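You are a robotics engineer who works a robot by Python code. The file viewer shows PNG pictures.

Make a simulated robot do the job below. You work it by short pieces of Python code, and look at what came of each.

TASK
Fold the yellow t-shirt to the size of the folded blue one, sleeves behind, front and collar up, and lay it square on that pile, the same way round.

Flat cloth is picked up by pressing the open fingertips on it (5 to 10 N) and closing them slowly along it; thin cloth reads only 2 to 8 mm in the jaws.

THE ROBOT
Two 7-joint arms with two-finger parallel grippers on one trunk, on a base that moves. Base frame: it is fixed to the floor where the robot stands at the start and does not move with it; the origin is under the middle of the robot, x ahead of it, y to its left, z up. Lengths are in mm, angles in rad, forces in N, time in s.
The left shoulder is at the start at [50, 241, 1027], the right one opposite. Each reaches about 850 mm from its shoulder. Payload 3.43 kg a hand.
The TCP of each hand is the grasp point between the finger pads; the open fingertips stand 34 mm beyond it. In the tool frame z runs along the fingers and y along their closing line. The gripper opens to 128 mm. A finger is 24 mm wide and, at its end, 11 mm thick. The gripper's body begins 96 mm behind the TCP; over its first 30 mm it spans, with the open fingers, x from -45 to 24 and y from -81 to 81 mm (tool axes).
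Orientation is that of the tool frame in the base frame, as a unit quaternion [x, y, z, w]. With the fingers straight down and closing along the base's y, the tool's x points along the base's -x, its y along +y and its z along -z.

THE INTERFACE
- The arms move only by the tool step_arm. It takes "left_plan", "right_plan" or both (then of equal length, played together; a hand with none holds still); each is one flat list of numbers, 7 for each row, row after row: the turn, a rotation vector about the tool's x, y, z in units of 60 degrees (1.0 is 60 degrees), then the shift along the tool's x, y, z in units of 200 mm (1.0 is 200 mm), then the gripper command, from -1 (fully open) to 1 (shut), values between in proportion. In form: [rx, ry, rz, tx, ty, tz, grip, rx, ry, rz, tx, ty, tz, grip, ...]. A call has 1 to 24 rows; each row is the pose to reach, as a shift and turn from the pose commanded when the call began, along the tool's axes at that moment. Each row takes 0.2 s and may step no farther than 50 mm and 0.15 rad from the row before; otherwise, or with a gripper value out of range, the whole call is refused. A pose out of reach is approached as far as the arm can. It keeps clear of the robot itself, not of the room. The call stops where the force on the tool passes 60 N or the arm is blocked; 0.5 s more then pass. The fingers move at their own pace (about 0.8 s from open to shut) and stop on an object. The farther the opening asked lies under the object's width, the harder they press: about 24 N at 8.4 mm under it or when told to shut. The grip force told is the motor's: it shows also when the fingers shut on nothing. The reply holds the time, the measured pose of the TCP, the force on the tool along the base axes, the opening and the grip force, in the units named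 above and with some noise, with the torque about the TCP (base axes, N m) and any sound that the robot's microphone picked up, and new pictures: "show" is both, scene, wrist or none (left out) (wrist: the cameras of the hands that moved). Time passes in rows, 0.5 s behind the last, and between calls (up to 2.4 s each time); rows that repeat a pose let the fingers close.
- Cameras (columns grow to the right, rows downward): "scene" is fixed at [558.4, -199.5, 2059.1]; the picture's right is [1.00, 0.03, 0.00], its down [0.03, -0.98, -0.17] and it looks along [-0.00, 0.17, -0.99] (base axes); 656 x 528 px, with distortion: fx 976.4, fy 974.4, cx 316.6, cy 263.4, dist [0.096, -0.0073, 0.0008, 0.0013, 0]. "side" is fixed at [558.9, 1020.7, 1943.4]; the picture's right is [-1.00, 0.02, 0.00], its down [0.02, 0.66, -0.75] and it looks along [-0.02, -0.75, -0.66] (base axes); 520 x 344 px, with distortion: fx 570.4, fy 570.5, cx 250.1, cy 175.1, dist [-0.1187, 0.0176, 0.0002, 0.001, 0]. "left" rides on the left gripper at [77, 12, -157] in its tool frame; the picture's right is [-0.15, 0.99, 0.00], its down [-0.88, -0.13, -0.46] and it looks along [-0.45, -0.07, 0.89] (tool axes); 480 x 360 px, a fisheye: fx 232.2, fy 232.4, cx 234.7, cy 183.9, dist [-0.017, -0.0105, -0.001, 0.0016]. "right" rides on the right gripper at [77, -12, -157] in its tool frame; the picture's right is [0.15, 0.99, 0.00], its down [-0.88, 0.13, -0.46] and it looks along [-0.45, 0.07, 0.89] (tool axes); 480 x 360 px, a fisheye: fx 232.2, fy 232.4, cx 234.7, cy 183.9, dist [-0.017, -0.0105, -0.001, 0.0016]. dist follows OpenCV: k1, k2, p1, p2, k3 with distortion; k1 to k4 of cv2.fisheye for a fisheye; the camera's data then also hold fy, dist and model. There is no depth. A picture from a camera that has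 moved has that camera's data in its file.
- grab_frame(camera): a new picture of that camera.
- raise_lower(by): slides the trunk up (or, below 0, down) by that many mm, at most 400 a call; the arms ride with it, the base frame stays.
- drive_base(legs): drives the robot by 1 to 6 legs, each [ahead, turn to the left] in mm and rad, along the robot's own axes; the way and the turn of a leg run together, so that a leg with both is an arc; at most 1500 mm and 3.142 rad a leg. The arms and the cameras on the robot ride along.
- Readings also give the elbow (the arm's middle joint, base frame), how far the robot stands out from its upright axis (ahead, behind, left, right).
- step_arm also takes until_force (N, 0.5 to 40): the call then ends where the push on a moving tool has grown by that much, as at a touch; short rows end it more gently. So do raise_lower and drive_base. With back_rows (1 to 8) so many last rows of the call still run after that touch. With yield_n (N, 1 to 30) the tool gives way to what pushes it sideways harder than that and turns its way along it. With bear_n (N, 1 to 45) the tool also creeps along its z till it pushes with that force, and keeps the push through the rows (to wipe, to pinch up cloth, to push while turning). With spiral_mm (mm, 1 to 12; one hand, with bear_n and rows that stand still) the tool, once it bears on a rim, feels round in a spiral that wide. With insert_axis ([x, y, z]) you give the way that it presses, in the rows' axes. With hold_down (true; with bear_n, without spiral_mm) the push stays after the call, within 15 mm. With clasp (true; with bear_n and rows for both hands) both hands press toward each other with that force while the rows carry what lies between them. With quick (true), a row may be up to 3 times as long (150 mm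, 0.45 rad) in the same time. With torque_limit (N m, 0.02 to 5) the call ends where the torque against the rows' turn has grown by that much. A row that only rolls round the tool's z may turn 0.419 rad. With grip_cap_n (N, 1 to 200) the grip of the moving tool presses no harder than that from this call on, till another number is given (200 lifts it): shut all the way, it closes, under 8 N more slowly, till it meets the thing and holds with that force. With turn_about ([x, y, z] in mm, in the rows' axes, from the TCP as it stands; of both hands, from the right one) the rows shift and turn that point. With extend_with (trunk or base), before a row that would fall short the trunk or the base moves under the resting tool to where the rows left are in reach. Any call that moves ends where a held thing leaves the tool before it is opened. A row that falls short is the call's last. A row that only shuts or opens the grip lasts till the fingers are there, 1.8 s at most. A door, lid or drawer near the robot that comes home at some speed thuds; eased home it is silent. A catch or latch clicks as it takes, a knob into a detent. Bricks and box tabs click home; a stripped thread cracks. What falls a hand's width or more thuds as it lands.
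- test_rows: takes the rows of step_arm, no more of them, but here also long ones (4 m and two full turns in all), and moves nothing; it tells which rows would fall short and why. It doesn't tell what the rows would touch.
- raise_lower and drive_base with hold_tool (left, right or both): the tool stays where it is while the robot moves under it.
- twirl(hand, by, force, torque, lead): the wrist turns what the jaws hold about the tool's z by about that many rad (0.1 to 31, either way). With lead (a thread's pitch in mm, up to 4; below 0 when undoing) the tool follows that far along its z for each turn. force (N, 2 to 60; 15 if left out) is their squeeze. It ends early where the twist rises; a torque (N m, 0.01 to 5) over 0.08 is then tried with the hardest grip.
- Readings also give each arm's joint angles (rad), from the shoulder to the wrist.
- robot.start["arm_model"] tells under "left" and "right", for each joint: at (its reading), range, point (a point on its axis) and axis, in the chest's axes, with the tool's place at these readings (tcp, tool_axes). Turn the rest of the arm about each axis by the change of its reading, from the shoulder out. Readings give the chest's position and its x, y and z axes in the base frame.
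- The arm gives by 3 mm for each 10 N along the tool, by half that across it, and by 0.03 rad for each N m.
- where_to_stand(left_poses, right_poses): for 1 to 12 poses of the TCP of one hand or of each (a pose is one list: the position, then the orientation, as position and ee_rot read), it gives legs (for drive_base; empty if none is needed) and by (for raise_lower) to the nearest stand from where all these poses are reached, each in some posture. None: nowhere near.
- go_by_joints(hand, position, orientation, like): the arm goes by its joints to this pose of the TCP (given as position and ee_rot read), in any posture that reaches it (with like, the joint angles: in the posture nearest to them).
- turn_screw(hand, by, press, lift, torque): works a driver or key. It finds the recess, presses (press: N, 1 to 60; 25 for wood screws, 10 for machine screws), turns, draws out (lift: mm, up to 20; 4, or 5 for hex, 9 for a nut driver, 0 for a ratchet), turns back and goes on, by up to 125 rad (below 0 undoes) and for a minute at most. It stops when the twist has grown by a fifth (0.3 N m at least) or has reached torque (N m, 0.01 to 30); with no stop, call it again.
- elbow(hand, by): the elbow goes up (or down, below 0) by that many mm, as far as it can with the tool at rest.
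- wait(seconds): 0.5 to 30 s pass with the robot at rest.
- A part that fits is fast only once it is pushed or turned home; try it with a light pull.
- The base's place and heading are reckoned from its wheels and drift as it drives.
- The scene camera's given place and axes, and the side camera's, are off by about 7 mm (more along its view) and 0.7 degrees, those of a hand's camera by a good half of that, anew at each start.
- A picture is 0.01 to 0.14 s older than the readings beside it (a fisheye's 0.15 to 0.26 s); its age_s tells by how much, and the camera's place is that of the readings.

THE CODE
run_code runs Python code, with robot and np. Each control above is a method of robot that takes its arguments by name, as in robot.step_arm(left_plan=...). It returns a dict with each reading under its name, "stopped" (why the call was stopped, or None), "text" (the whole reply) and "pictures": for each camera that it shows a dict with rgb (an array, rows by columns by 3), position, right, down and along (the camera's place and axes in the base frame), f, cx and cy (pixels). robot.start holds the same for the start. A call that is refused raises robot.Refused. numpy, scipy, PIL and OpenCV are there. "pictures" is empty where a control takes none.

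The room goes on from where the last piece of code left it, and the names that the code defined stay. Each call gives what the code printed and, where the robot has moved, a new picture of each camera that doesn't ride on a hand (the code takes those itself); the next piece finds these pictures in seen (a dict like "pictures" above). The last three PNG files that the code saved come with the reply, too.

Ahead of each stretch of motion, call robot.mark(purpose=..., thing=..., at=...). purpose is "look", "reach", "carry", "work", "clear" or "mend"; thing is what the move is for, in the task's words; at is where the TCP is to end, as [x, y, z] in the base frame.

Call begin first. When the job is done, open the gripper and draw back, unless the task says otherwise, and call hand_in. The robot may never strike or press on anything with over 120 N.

Request:
begin()

```text
The code runs in /workdir/runs/start0.
t: 0.0
left_position: [295.6, 77.6, 1017.8]
left_ee_rot: [-0.002, 1.0, 0.0, 0.001]
left_ft_force: [0.0, 0.0, 0.0]
left_torque: [0.0, 0.0, 0.0]
left_gripper_width: 128.1
left_gripper_force: 0.1
left_joint angles: [2.222, 0.501, -1.466, 1.965, -0.878, 1.709, -1.593]
left_elbow: [273.0, 373.0, 1199.0]
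right_position: [317.8, -195.0, 1042.2]
right_ee_rot: [0.001, 1.0, 0.0, 0.0]
right_ft_force: [0.0, 0.0, 0.0]
right_torque: [0.0, 0.0, 0.0]
right_gripper_width: 128.1
right_gripper_force: 0.0
right_joint angles: [-0.531, 2.337, 1.222, 1.974, -0.77, 1.714, -2.04]
right_elbow: [172.0, -451.0, 1221.0]
trunk travel left (down, up): [-199.0, 202.0]
robot x, y, heading: [-0.4, 2.7, 0.004]
stands out: [360.0, 280.0, 430.0, 520.0]
chest position: [0.0, -0.0, 1027.4]
chest axes: [[1.0, 0.0, 0.0], [0.0, 1.0, 0.0], [0.0, 0.0, 1.0]]
at 0 s; pictures: scene, side
```

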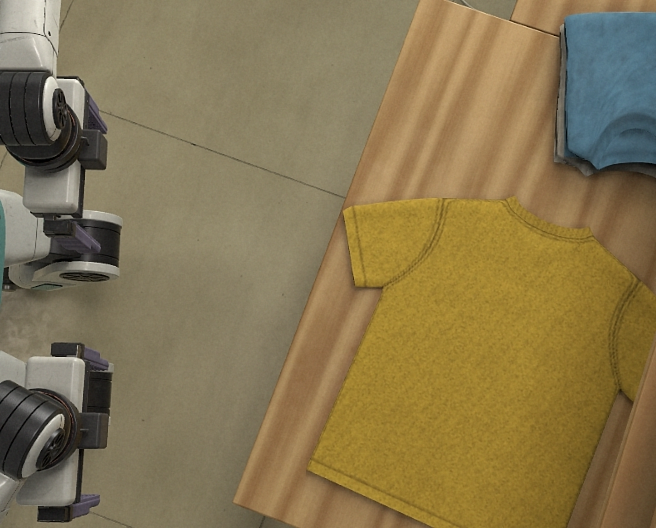

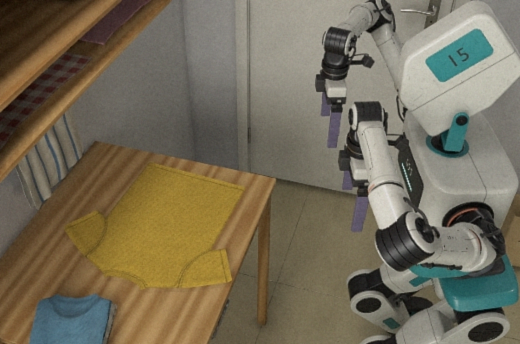

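```python
import cv2, json
from PIL import Image
st=robot.start
print(st.keys())
for k,v in st.items():
    if k not in('pictures','text'): print(k,v)
for k,p in st['pictures'].items():
    print(k,{a:b for a,b in p.items() if a!='rgb'})
def save(rgb,name,s=2):
    im=cv2.resize(rgb,None,fx=s,fy=s,interpolation=cv2.INTER_CUBIC)
    Image.fromarray(im).save(name)
save(st['pictures']['scene']['rgb'],'scene.png',2)
save(st['pictures']['side']['rgb'],'side.png',3)
```

```text
dict_keys(['stopped', 'text', 't', 'left_position', 'left_ee_rot', 'left_ft_force', 'left_torque', 'left_gripper_width', 'left_gripper_force', 'left_joint angles', 'left_elbow', 'right_position', 'right_ee_rot', 'right_ft_force', 'right_torque', 'right_gripper_width', 'right_gripper_force', 'right_joint angles', 'right_elbow', 'trunk travel left (down, up)', 'robot x, y, heading', 'stands out', 'chest position', 'chest axes', 'pictures', 'arm_model'])
stopped None
t 0.0
left_position [295.6, 77.6, 1017.8]
left_ee_rot [-0.002, 1.0, 0.0, 0.001]
left_ft_force [0.0, 0.0, 0.0]
left_torque [0.0, 0.0, 0.0]
left_gripper_width 128.1
left_gripper_force 0.1
left_joint angles [2.222, 0.501, -1.466, 1.965, -0.878, 1.709, -1.593]
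left_elbow [273.0, 373.0, 1199.0]
right_position [317.8, -195.0, 1042.2]
right_ee_rot [0.001, 1.0, 0.0, 0.0]
right_ft_force [0.0, 0.0, 0.0]
right_torque [0.0, 0.0, 0.0]
right_gripper_width 128.1
right_gripper_force 0.0
right_joint angles [-0.531, 2.337, 1.222, 1.974, -0.77, 1.714, -2.04]
right_elbow [172.0, -451.0, 1221.0]
trunk travel left (down, up) [-199.0, 202.0]
robot x, y, heading [-0.4, 2.7, 0.004]
stands out [360.0, 280.0, 430.0, 520.0]
chest position [0.0, -0.0, 1027.4]
chest axes [[1.0, 0.0, 0.0], [0.0, 1.0, 0.0], [0.0, 0.0, 1.0]]
arm_model {'left': {'at': [2.22146, 0.50126, -1.46677, 1.96594, -0.8779, 1.70938, -1.59296], 'range': [[-1.15192, 2.96706], [-0.40143, 2.56563], [-2.56563, 2.56563], [0.03491, 2.51327], [-2.86234, 2.86234], [-2.00713, 2.00713], [-3.00197, 3.00197]], 'point': [[50.0, 176.8, 0.0], [50.0, 241.2, 0.0], [114.9, 285.8, 49.4], [272.7, 372.7, 172.1], [290.3, 279.8, 198.1], [295.3, 77.8, 226.5], [295.4, 77.8, 171.5]], 'axis': [[0.0, -1.0, 0.0], [-0.6057, 0.0, 0.7957], [-0.6978, -0.4805, -0.5312], [0.6421, -0.0911, -0.7612], [-0.0244, 0.99, -0.1391], [0.9997, 0.0248, 0.0012], [-0.0012, 0.0008, 1.0]], 'slides': [False, False, False, False, False, False, False], 'tcp': [295.6, 77.6, -9.5], 'tool_axes': [[-1.0, -0.0026, -0.0012], [-0.0026, 1.0, -0.0008], [0.0012, -0.0008, -1.0]]}, 'right': {'at': [-0.53145, 2.33717, 1.22225, 1.97362, -0.76934, 1.71479, -2.04029], 'range': [[-1.15192, 2.96706], [-0.40143, 2.56563], [-2.56563, 2.56563], [0.03491, 2.51327], [-2.86234, 2.86234], [-2.00713, 2.00713], [-3.00197, 3.00197]], 'point': [[50.0, -176.7, 0.0], [50.0, -241.1, 0.0], [82.7, -308.2, 55.6], [171.7, -451.5, 193.5], [226.3, -374.9, 221.5], [317.8, -195.0, 250.8], [317.8, -195.0, 195.8]], 'axis': [[0.0, -1.0, 0.0], [-0.8621, 0.0, 0.5068], [0.3514, -0.7205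, 0.5978], [-0.6855, 0.2369, 0.6884], [0.4489, 0.882, 0.1435], [-0.8912, 0.4535, 0.0], [0.0, 0.0001, -1.0]], 'slides': [False, False, False, False, False, False, False], 'tcp': [317.8, -195.0, 14.8], 'tool_axes': [[-1.0, 0.0012, 0.0], [0.0012, 1.0, 0.0001], [0.0, 0.0001, -1.0]]}}
scene {'position': array([ 558.4, -199.5, 2059.1]), 'right': array([0.9996, 0.0277, 0.    ]), 'down': array([ 0.0273, -0.985 , -0.1702]), 'along': array([-0.0047,  0.1701, -0.9854]), 'f': 976.4, 'cx': 316.6, 'cy': 263.4, 'fy': 974.4, 'dist': array([ 0.096 , -0.0073,  0.0008,  0.0013,  0.    ]), 'model': 'radial', 'age_s': 0.084}
right {'position': array([ 241.1, -206.7, 1198.5]), 'right': array([-0.1441,  0.9896, -0.001 ]), 'down': array([0.8802, 0.1286, 0.4568]), 'along': array([ 0.4522,  0.0649, -0.8895]), 'f': 232.2, 'cx': 234.7, 'cy': 183.9, 'fy': 232.4, 'dist': array([-0.017 , -0.0105, -0.001 ,  0.0016]), 'model': 'fisheye', 'age_s': 0.233}
left {'position': array([ 218.5,   89.2, 1175.1]), 'right': array([ 0.1451,  0.9894, -0.0013]), 'down': array([ 0.8795, -0.1283,  0.4582]), 'along': array([ 0.4533, -0.0677, -0.8888]), 'f': 232.2, 'cx': 234.7, 'cy': 183.9, 'fy': 232.4, 'dist': array([-0.017 , -0.0105, -0.001 ,  0.0016]), 'model': 'fisheye', 'age_s': 0.192}
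side {'position': array([ 558.9, 1020.7, 1943.4]), 'right': array([-0.9997,  0.0248,  0.    ]), 'down': array([ 0.0165,  0.6639, -0.7476]), 'along': array([-0.0186, -0.7474, -0.6641]), 'f': 570.4, 'cx': 250.1, 'cy': 175.1, 'fy': 570.5, 'dist': array([-0.1187,  0.0176,  0.0002,  0.001 ,  0.    ]), 'model': 'radial', 'age_s': 0.114}
at 0 s; pictures: scene.png, side.png
```

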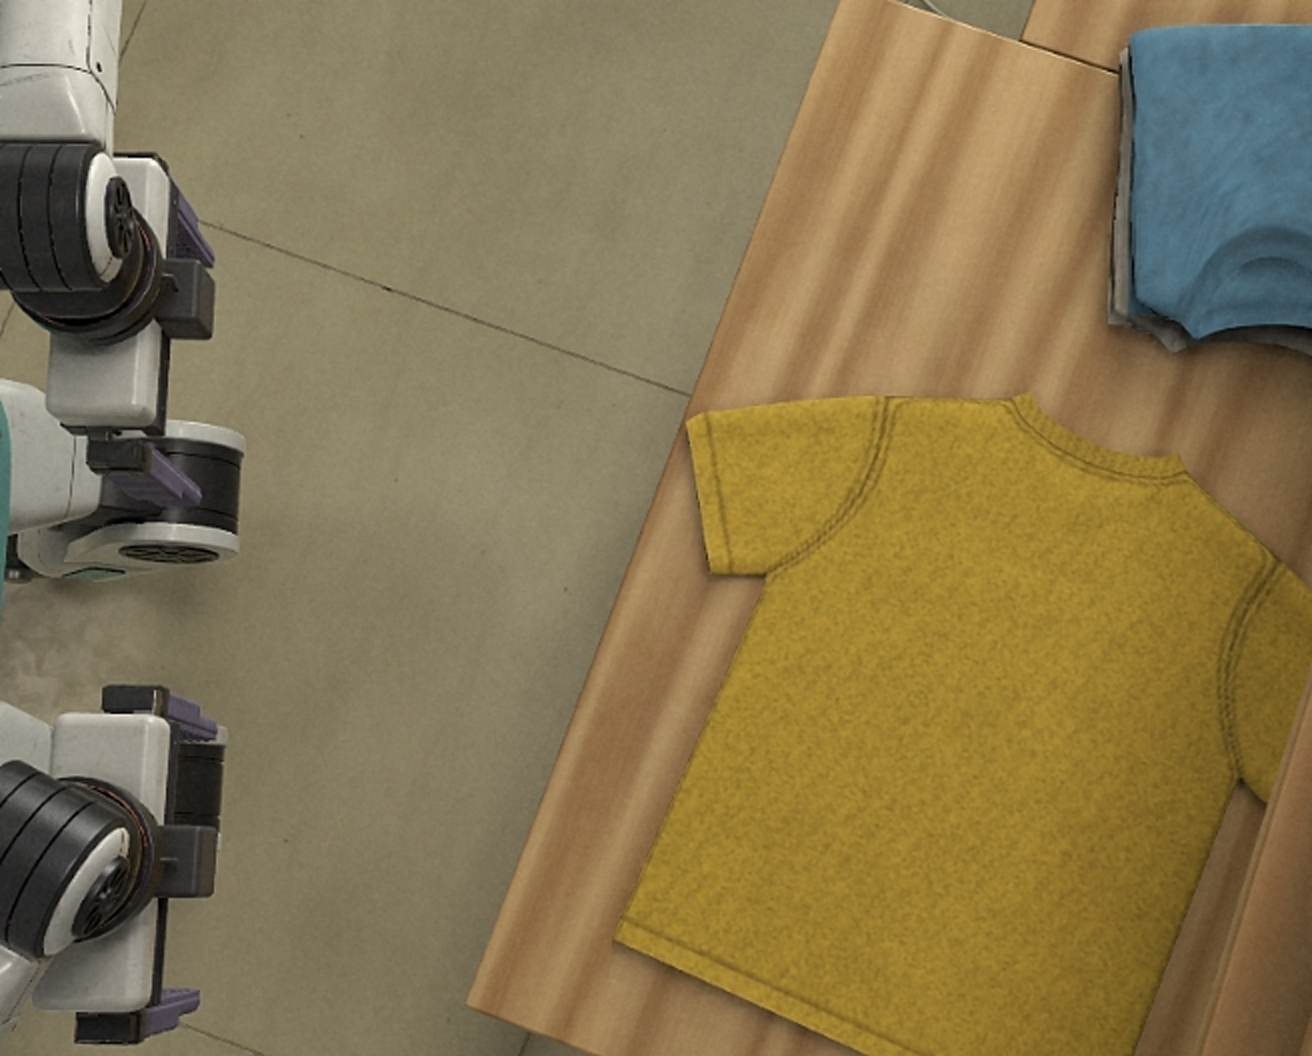

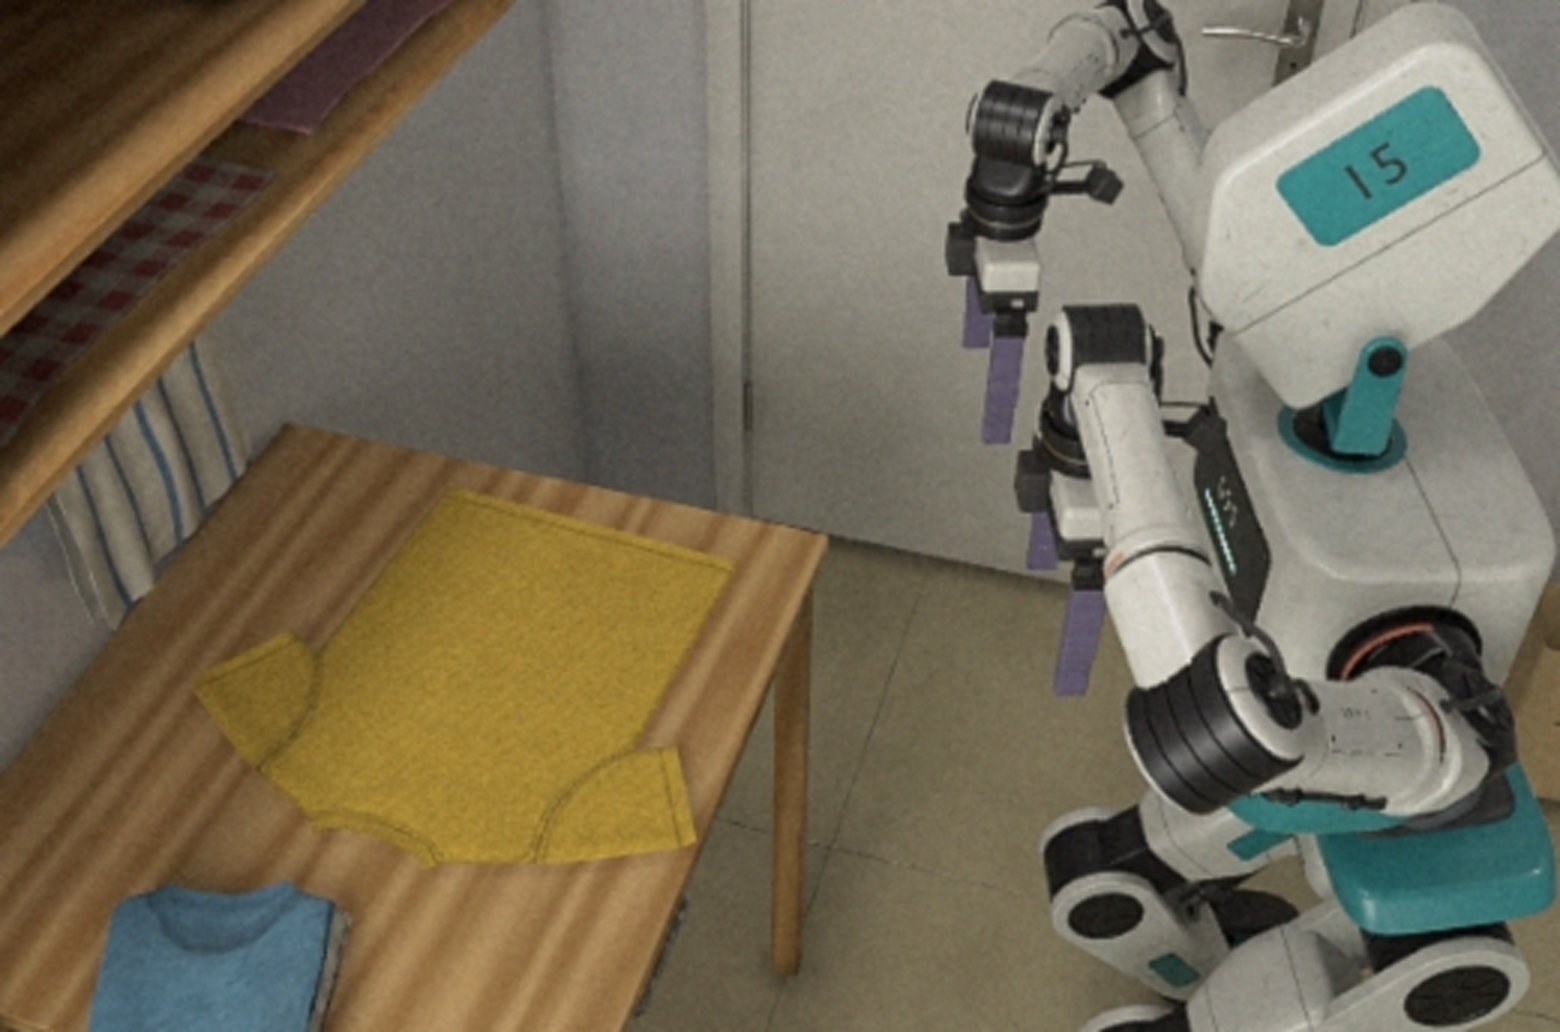

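```python
save(st['pictures']['left']['rgb'],'l.png',3)
save(st['pictures']['right']['rgb'],'r.png',3)
```

```text
at 0 s; pictures: l.png, r.png
```

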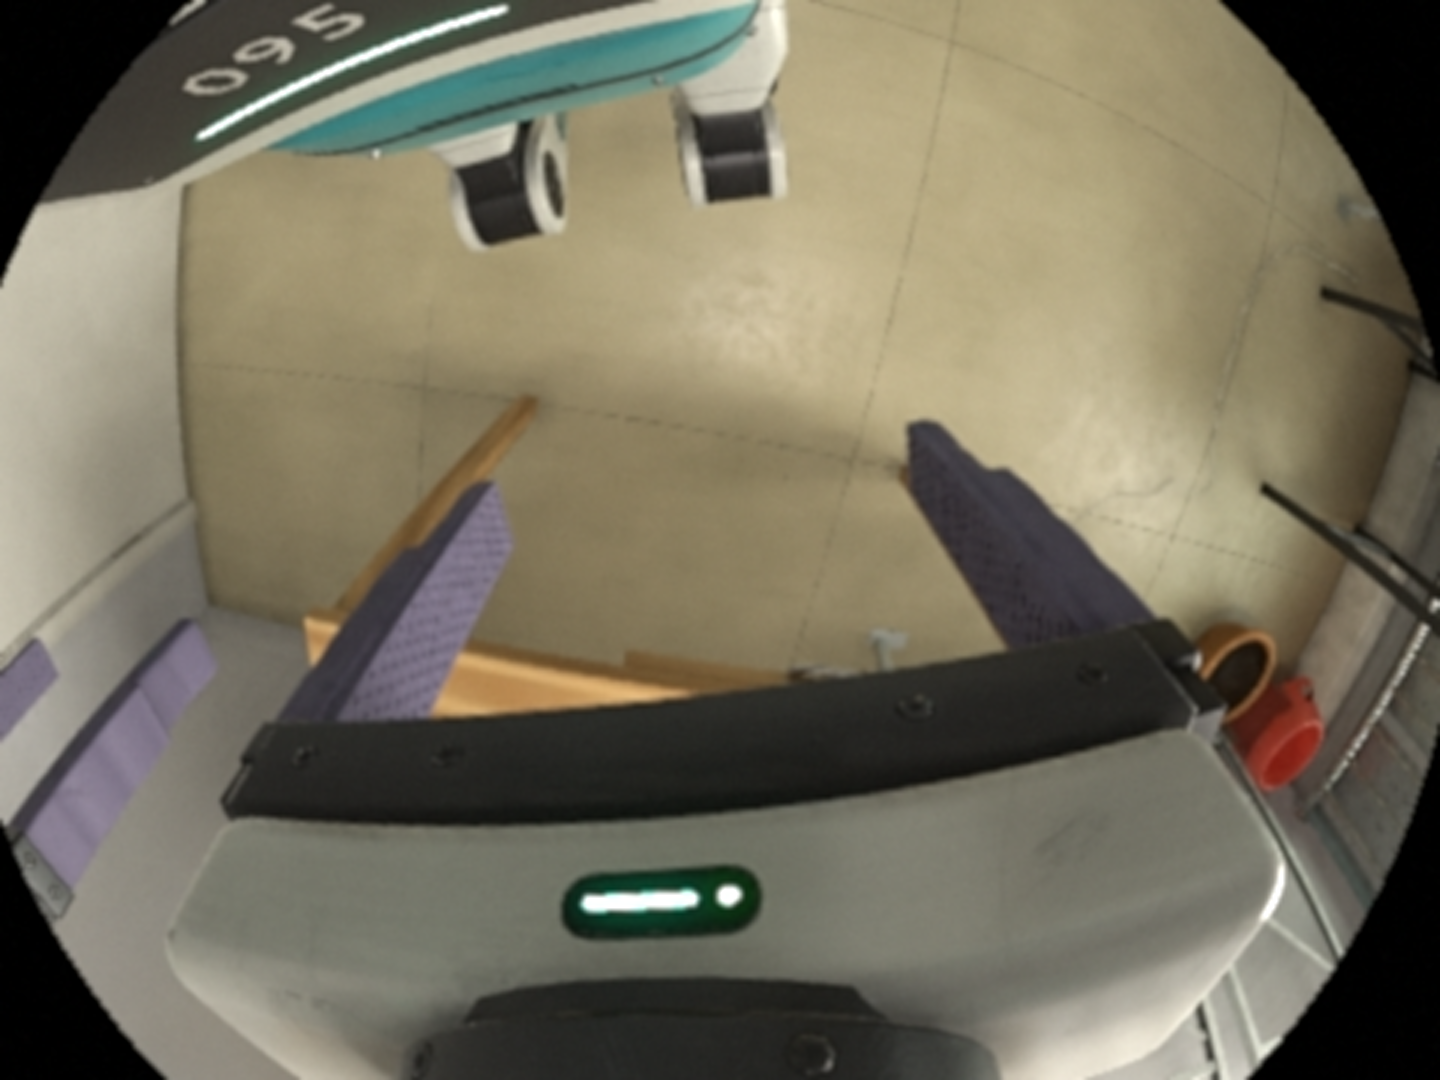

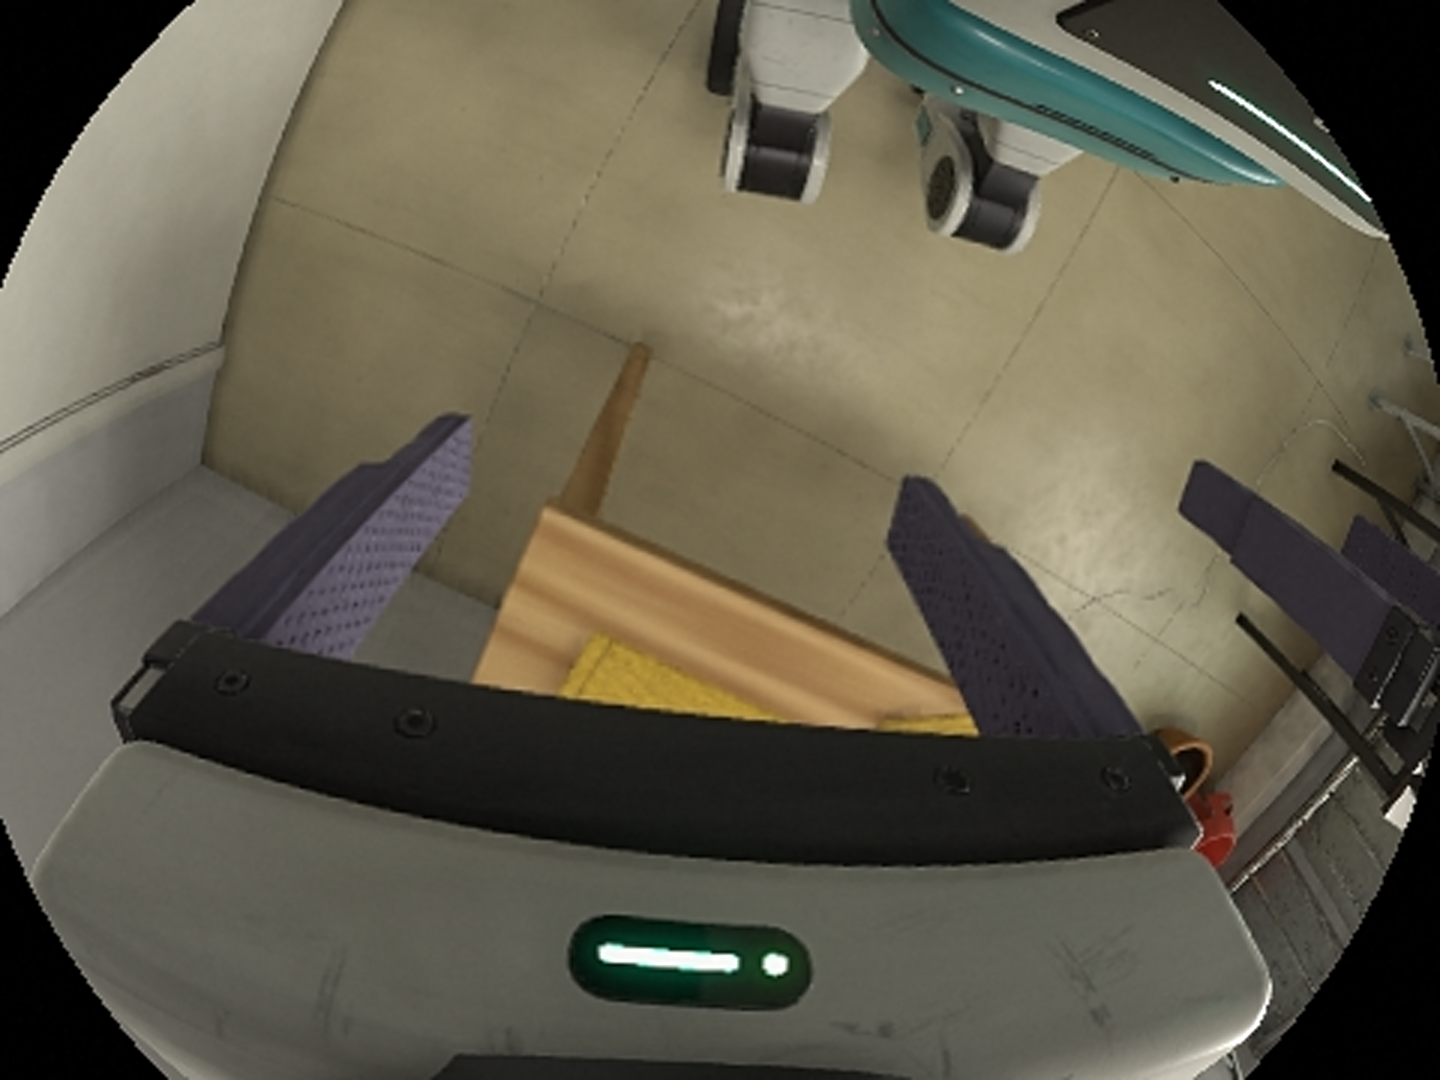

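```python
def Kd(p):
    K=np.array([[p['f'],0,p['cx']],[0,p.get('fy',p['f']),p['cy']],[0,0,1.]])
    return K,np.array(p['dist'],float)
def Rc(p):
    R=np.array([p['right'],p['down'],p['along']],float).T
    u,s,vt=np.linalg.svd(R); return u@vt
def ray(p,uv):
    uv=np.array(uv,float).reshape(-1,1,2);K,d=Kd(p)
    if p['model']=='fisheye': n=cv2.fisheye.undistortPoints(uv,K,d.reshape(4,1))
    else: n=cv2.undistortPointsIter(uv,K,d,None,None,(3,50,1e-9)) if hasattr(cv2,'undistortPointsIter') else cv2.undistortPoints(uv,K,d)
    n=n.reshape(-1,2); v=np.c_[n,np.ones(len(n))]@Rc(p).T
    return v/np.linalg.norm(v,axis=1)[:,None]
def onz(p,uv,z):
    v=ray(p,uv);o=np.array(p['position']);return o+v*((z-o[2])/v[:,2])[:,None]
def proj(p,P):
    P=np.array(P,float).reshape(-1,3);c=(P-p['position'])@Rc(p);K,d=Kd(p)
    if p['model']=='fisheye':
        r=np.hypot(c[:,0],c[:,1]);th=np.arctan2(r,c[:,2]);td=th*(1+d[0]*th**2+d[1]*th**4+d[2]*th**6+d[3]*th**8)
        return np.c_[K[0,0]*td*c[:,0]/r+K[0,2],K[1,1]*td*c[:,1]/r+K[1,2]]
    return cv2.projectPoints(c.reshape(-1,1,3),np.zeros(3),np.zeros(3),K,d)[0].reshape(-1,2)
def tri(obs):
    A=np.zeros((3,3));b=np.zeros(3);L=[]
    for p,uv in obs:
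        v=ray(p,uv)[0];M=np.eye(3)-np.outer(v,v);A+=M;b+=M@p['position'];L.append((M,p['position']))
    X=np.linalg.solve(A,b);return X,[round(float(np.linalg.norm(M@(X-o))),1) for M,o in L]
def avg(cam,n=6):
    ps=[robot.grab_frame(camera=cam)['pictures'][cam] for i in range(n)]
    p=dict(ps[-1]);p['rgb']=np.mean([q['rgb'].astype(float) for q in ps],0).astype(np.uint8);return p
S0=avg('scene');D0=avg('side')
np.set_printoptions(precision=1,suppress=True)
def U(uv,s): return (np.array(uv,float)+.5)/s-.5
pairs={'tablecorner':((467,1004),(828,537)),'hemnear':((614,940),(733,563)),'cuffnear_top':((686,418),(695,843)),'cuffnear_low':((710,573),(677,748)),'pitnear':((766,576),(637,751)),'collarnear':((1030,393),(428,867)),'collarfar':((1178,455),(314,826)),'shouldernear':((886,397),(540,860)),'pitfar':((1239,779),(312,652)),'bluecollar':((1195,338),(289,882)),'bluesh':((1135,303),(334,903))}
for k,(a,b) in pairs.items():
    print(k,*tri([(S0,U(a,2)),(D0,U(b,3))]))
save(S0['rgb'][0:200,480:],'a.png',6)
save(D0['rgb'][260:,0:180],'b.png',8)
```

```text
tablecorner [ 450.4 -289.9  762.1] [3.2, 3.2]
hemnear [ 546.4 -247.3  767.5] [0.5, 0.5]
cuffnear_top [585.2 101.1 761.6] [0.5, 0.5]
cuffnear_low [602.5  -5.6 763.9] [1.6, 1.6]
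pitnear [639.6  -6.1 760.3] [2.3, 2.3]
collarnear [815.6 124.  763.7] [2.5, 2.5]
collarfar [916.1  82.8 768.7] [1.1, 1.1]
shouldernear [719.2 118.7 764.3] [1.8, 1.8]
pitfar [ 952.1 -131.5  766.3] [2.1, 2.1]
bluecollar [922.2 158.1 789.3] [0.5, 0.5]
bluesh [881.7 180.8 790.9] [0.5, 0.5]
at 0 s; pictures: a.png, b.png
```

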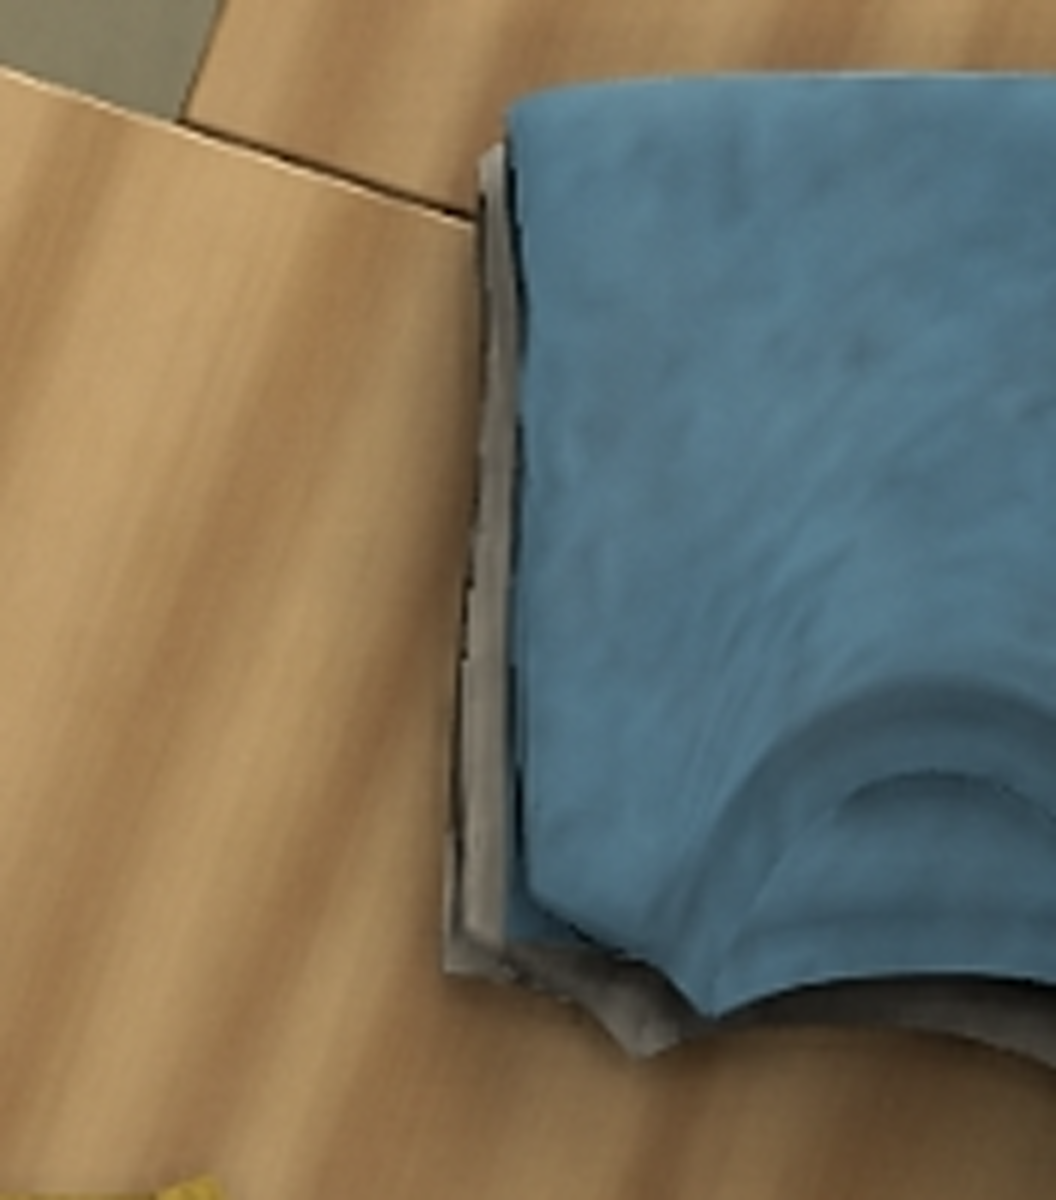

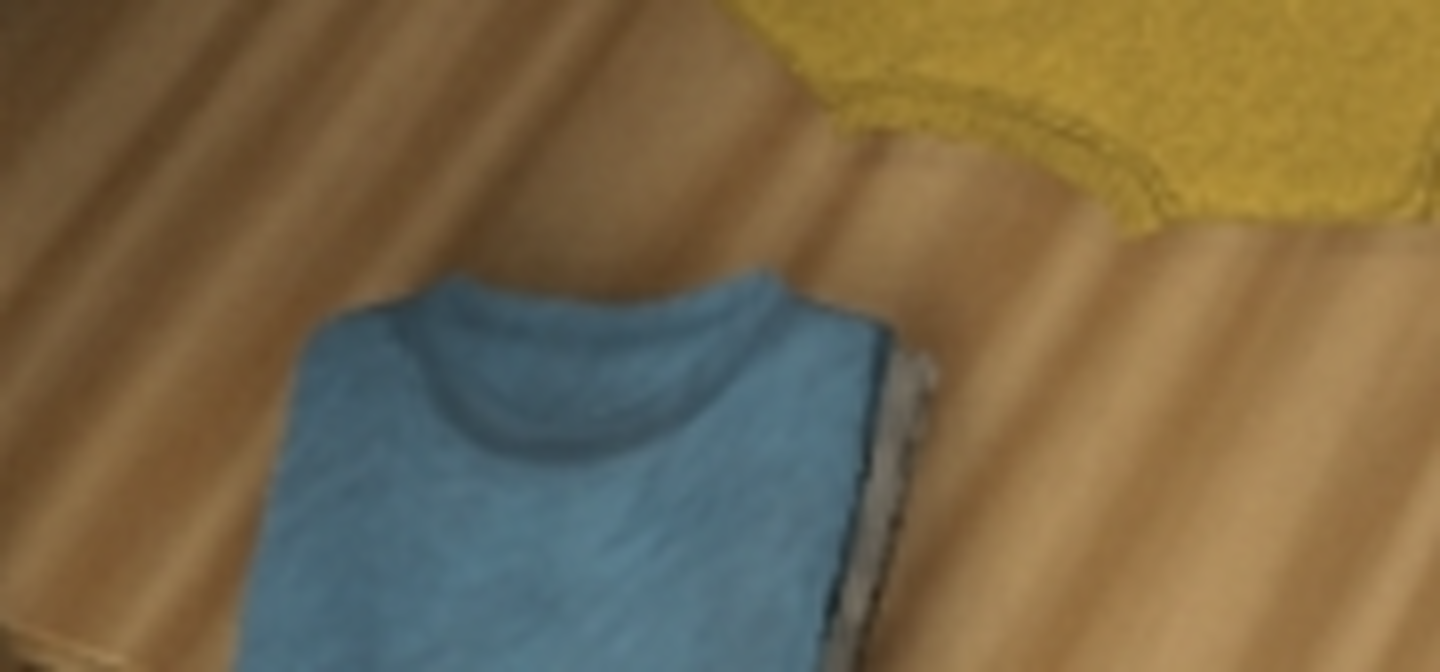

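```python
def topmap(p,z,x0=400,x1=1300,y0=-500,y1=500,s=1.2,grid=100,O=None,ang=0):
    xs=np.arange(x0,x1,1/s);ys=np.arange(y1,y0,-1/s)
    X,Y=np.meshgrid(xs,ys)
    if O is not None:
        c,sn=np.cos(ang),np.sin(ang);X,Y=O[0]+c*X-sn*Y,O[1]+sn*X+c*Y
    P=np.c_[X.ravel(),Y.ravel(),np.full(X.size,z)]
    c=(P-p['position'])@Rc(p);K,d=Kd(p)
    if p['model']=='fisheye': uv=proj(p,P)
    else:
        x=c[:,0]/c[:,2];y=c[:,1]/c[:,2];r2=x*x+y*y;k=1+d[0]*r2+d[1]*r2**2+d[4]*r2**3
        uv=np.c_[K[0,0]*(x*k+2*d[2]*x*y+d[3]*(r2+2*x*x))+K[0,2],K[1,1]*(y*k+d[2]*(r2+2*y*y)+2*d[3]*x*y)+K[1,2]]
    uv=uv.astype(np.float32).reshape(*X.shape,2)
    im=cv2.remap(p['rgb'],uv[...,0],uv[...,1],cv2.INTER_CUBIC).copy()
    if grid:
        ov=im.copy()
        for x in range(int(np.ceil(x0/grid)*grid),x1,grid):
            u=int(round((x-x0)*s));cv2.line(ov,(u,0),(u,im.shape[0]),(255,255,255),1)
        for y in range(int(np.ceil(y0/grid)*grid),y1,grid):
            v=int(round((y1-y)*s));cv2.line(ov,(0,v),(im.shape[1],v),(255,255,255),1)
        im=cv2.addWeighted(im,.7,ov,.3,0)
        for x in range(int(np.ceil(x0/grid)*grid),x1,grid):
            cv2.putText(im,str(x),(int((x-x0)*s)+2,12),0,.45,(255,255,255),1)
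        for y in range(int(np.ceil(y0/grid)*grid),y1,grid):
            cv2.putText(im,str(y),(2,int((y1-y)*s)-2),0,.45,(255,255,255),1)
    return im
Image.fromarray(topmap(S0,763)).save('a.png');Image.fromarray(topmap(D0,763)).save('b.png')
print('blue scene',onz(S0,U([(510,105),(530,890),(708,1018),(1050,73),(700,73),(930,672)],6)+[480,0],790))
print('blue side',onz(D0,U([(312,330),(450,275),(770,268),(890,325),(237,668),(820,668),(560,463)],8)+[0,260],790))
print('yellow side',onz(D0,U([(450,488),(733,563),(193,686),(290,631),(312,652),(258,768),(314,826),(428,867),(540,860),(695,843),(677,748),(637,751),(828,537),(287,424),(0,775)],3),764))
print('table',onz(S0,U([(467,1004),(838,0),(890,0),(1020,42),(1115,73),(598,1055)],2),762))
```

```text
blue scene [[ 880.3  370.1  790. ]
 [ 883.4  185.8  790. ]
 [ 921.9  157.2  790. ]
 [1000.5  379.3  790. ]
 [ 922.8  378.3  790. ]
 [ 971.7  238.   790. ]]
blue side [[1064.3  179.8  790. ]
 [1024.9  158.8  790. ]
 [ 923.3  156.7  790. ]
 [ 882.1  178.8  790. ]
 [1058.1  300.9  790. ]
 [ 884.8  300.5  790. ]
 [ 975.6  229.1  790. ]]
yellow side [[ 846.5 -376.2  764. ]
 [ 545.9 -251.1  764. ]
 [1062.9  -91.1  764. ]
 [ 981.7 -163.5  764. ]
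 [ 955.1 -134.3  764. ]
 [ 980.8   11.7  764. ]
 [ 918.7   78.8  764. ]
 [ 813.   124.6  764. ]
 [ 717.4  118.6  764. ]
 [ 584.7  103.   764. ]
 [ 600.9   -5.5  764. ]
 [ 637.1   -2.7  764. ]
 [ 447.3 -288.   764. ]
 [1043.7 -492.8  764. ]
 [1220.4   18.   764. ]]
table [[ 453.6 -289.9  762. ]
 [ 684.9  404.4  762. ]
 [ 721.2  405.2  762. ]
 [ 811.8  376.   762. ]
 [ 877.2  354.5  762. ]
 [ 538.8 -319.2  762. ]]
at 0 s; pictures: a.png, b.png
```

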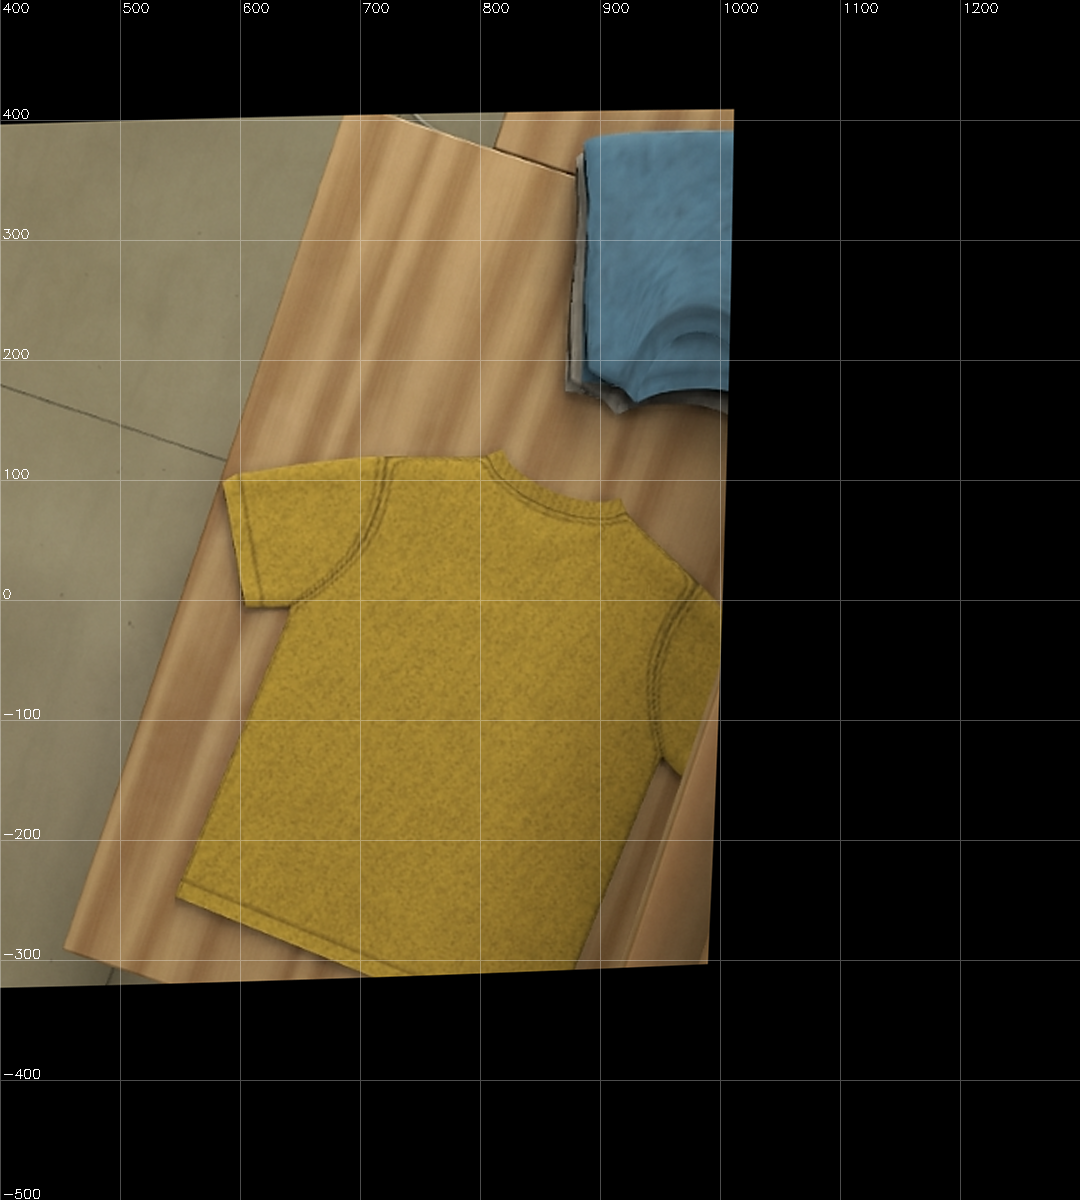

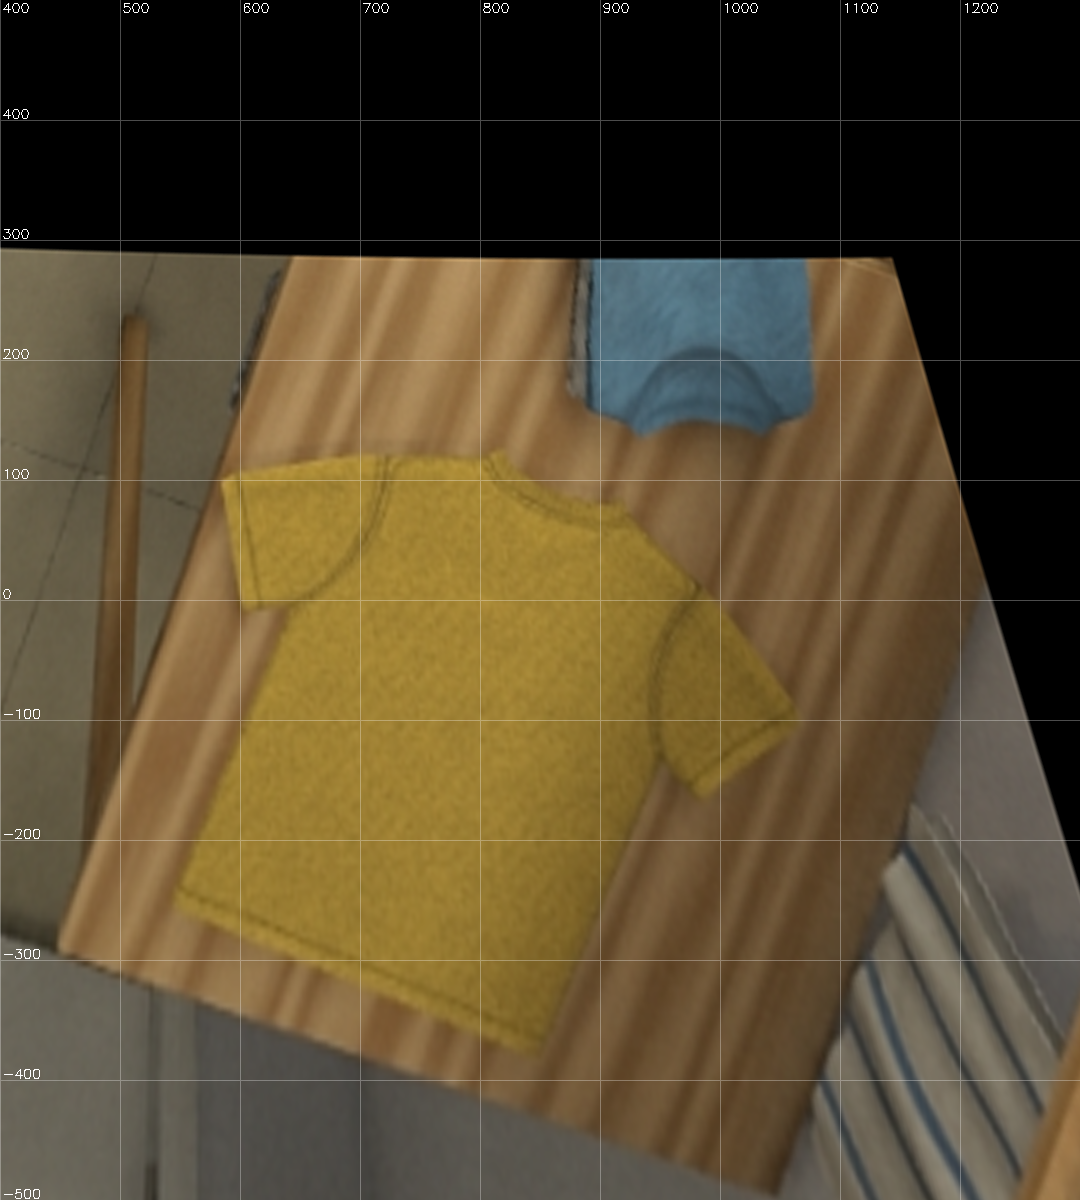

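```python
L0=avg('left',3);R0=avg('right',3)
nT=np.array([.948,-.318,0]);tT=np.array([.318,.948,0])
def nt(P): P=np.array(P,float).reshape(-1,3);return np.c_[P@nT,P@tT,P[:,2]]
def plane(p,a,b):
    v=ray(p,[a,b]);n=np.cross(v[0],v[1]);n/=np.linalg.norm(n);return n,n@p['position']
def line2(pl1,pl2):
    out=[]
    for t in(-100,200,500):
        out.append(np.linalg.solve(np.array([pl1[0],pl2[0],tT]),[pl1[1],pl2[1],t]))
    return nt(out)
Image.fromarray(cv2.resize(S0['rgb'][300:,540:],None,fx=5,fy=5,interpolation=cv2.INTER_CUBIC)).save('a.png')
Image.fromarray(cv2.resize(D0['rgb'][:220,:200],None,fx=5,fy=5,interpolation=cv2.INTER_CUBIC)).save('b.png')
ps=plane(S0,U((1312,680),2),U((1185,1056),2))
for nm,a,b in[('low-bottom',(0,545),(517,0)),('low-top',(0,470),(465,0)),('up-bottom',(0,335),(370,0)),('up-top',(0,270),(300,0))]:
    pd=plane(D0,U(a,3),U(b,3));print(nm,line2(ps,pd))
print('left knee',tri([(L0,U((738,160),3)),(R0,U((985,205),3)),(S0,U((215,490),2))]))
print('right knee',tri([(L0,U((503,200),3)),(R0,U((778,165),3)),(D0,U((1090,850),3))]))
print('bolt',tri([(L0,U((658,80),3)),(R0,U((1176,180),3))]),tri([(L0,U((377,153),3)),(R0,U((958,90),3))]))
print('led',tri([(L0,U((200,135),3)),(R0,U((1213,84),3))]),tri([(L0,U((505,10),3)),(R0,U((1368,198),3))]))
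print('leg foot',nt(onz(R0,U((641,347),3),0)),nt(onz(L0,U((530,402),3),0)),nt(onz(L0,U((905,470),3),0)),nt(onz(D0,U((786,972),3),0)))
print('wall',nt(onz(R0,U([(205,465),(222,345),(340,0),(495,607)],3),0)))
print('stuff',nt(onz(L0,U([(1265,487),(1325,293),(885,637),(795,675),(1235,625)],3),0)))
```

```text
low-bottom [[ 798.4 -100.  1325.8]
 [ 810.4  200.  1314.2]
 [ 822.4  500.  1302.7]]
low-top [[ 782.  -100.  1383.7]
 [ 794.2  200.  1371.3]
 [ 806.5  500.  1358.8]]
up-bottom [[ 759.3 -100.  1463.5]
 [ 770.2  200.  1456. ]
 [ 781.   500.  1448.4]]
up-top [[ 742.8 -100.  1521.6]
 [ 756.   200.  1506.1]
 [ 769.1  500.  1490.6]]
left knee (array([149.1, 138.8, 296.9]), [4.6, 14.9, 18.7])
right knee (array([ 156.1, -133. ,  421.8]), [12.9, 9.5, 6.4])
bolt (array([136.1,  76.6, 812.6]), [2.4, 2.4]) (array([134.8, -80.3, 808.7]), [3.1, 3.1])
led (array([ 146.8,  -51.1, 1001.7]), [3.1, 3.1]) (array([ 147.1,   48.4, 1001.4]), [3.8, 3.8])
leg foot [[ 537.4 -122.     0. ]] [[535.3 -98.3   0. ]] [[540.6 592.7   0. ]] [[ 542.5 -105.7    0. ]]
wall [[1152.6 -939.2    0. ]
 [ 864.8 -948.1    0. ]
 [ 128.2 -957.5    0. ]
 [1156.2 -176.9    0. ]]
stuff [[ 367.2 1534.4    0. ]
 [-138.6 1543.3    0. ]
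 [ 903.2  664.3    0. ]
 [1028.9  499.5    0. ]
 [ 738.1 1661.2    0. ]]
at 0 s; pictures: a.png, b.png
```

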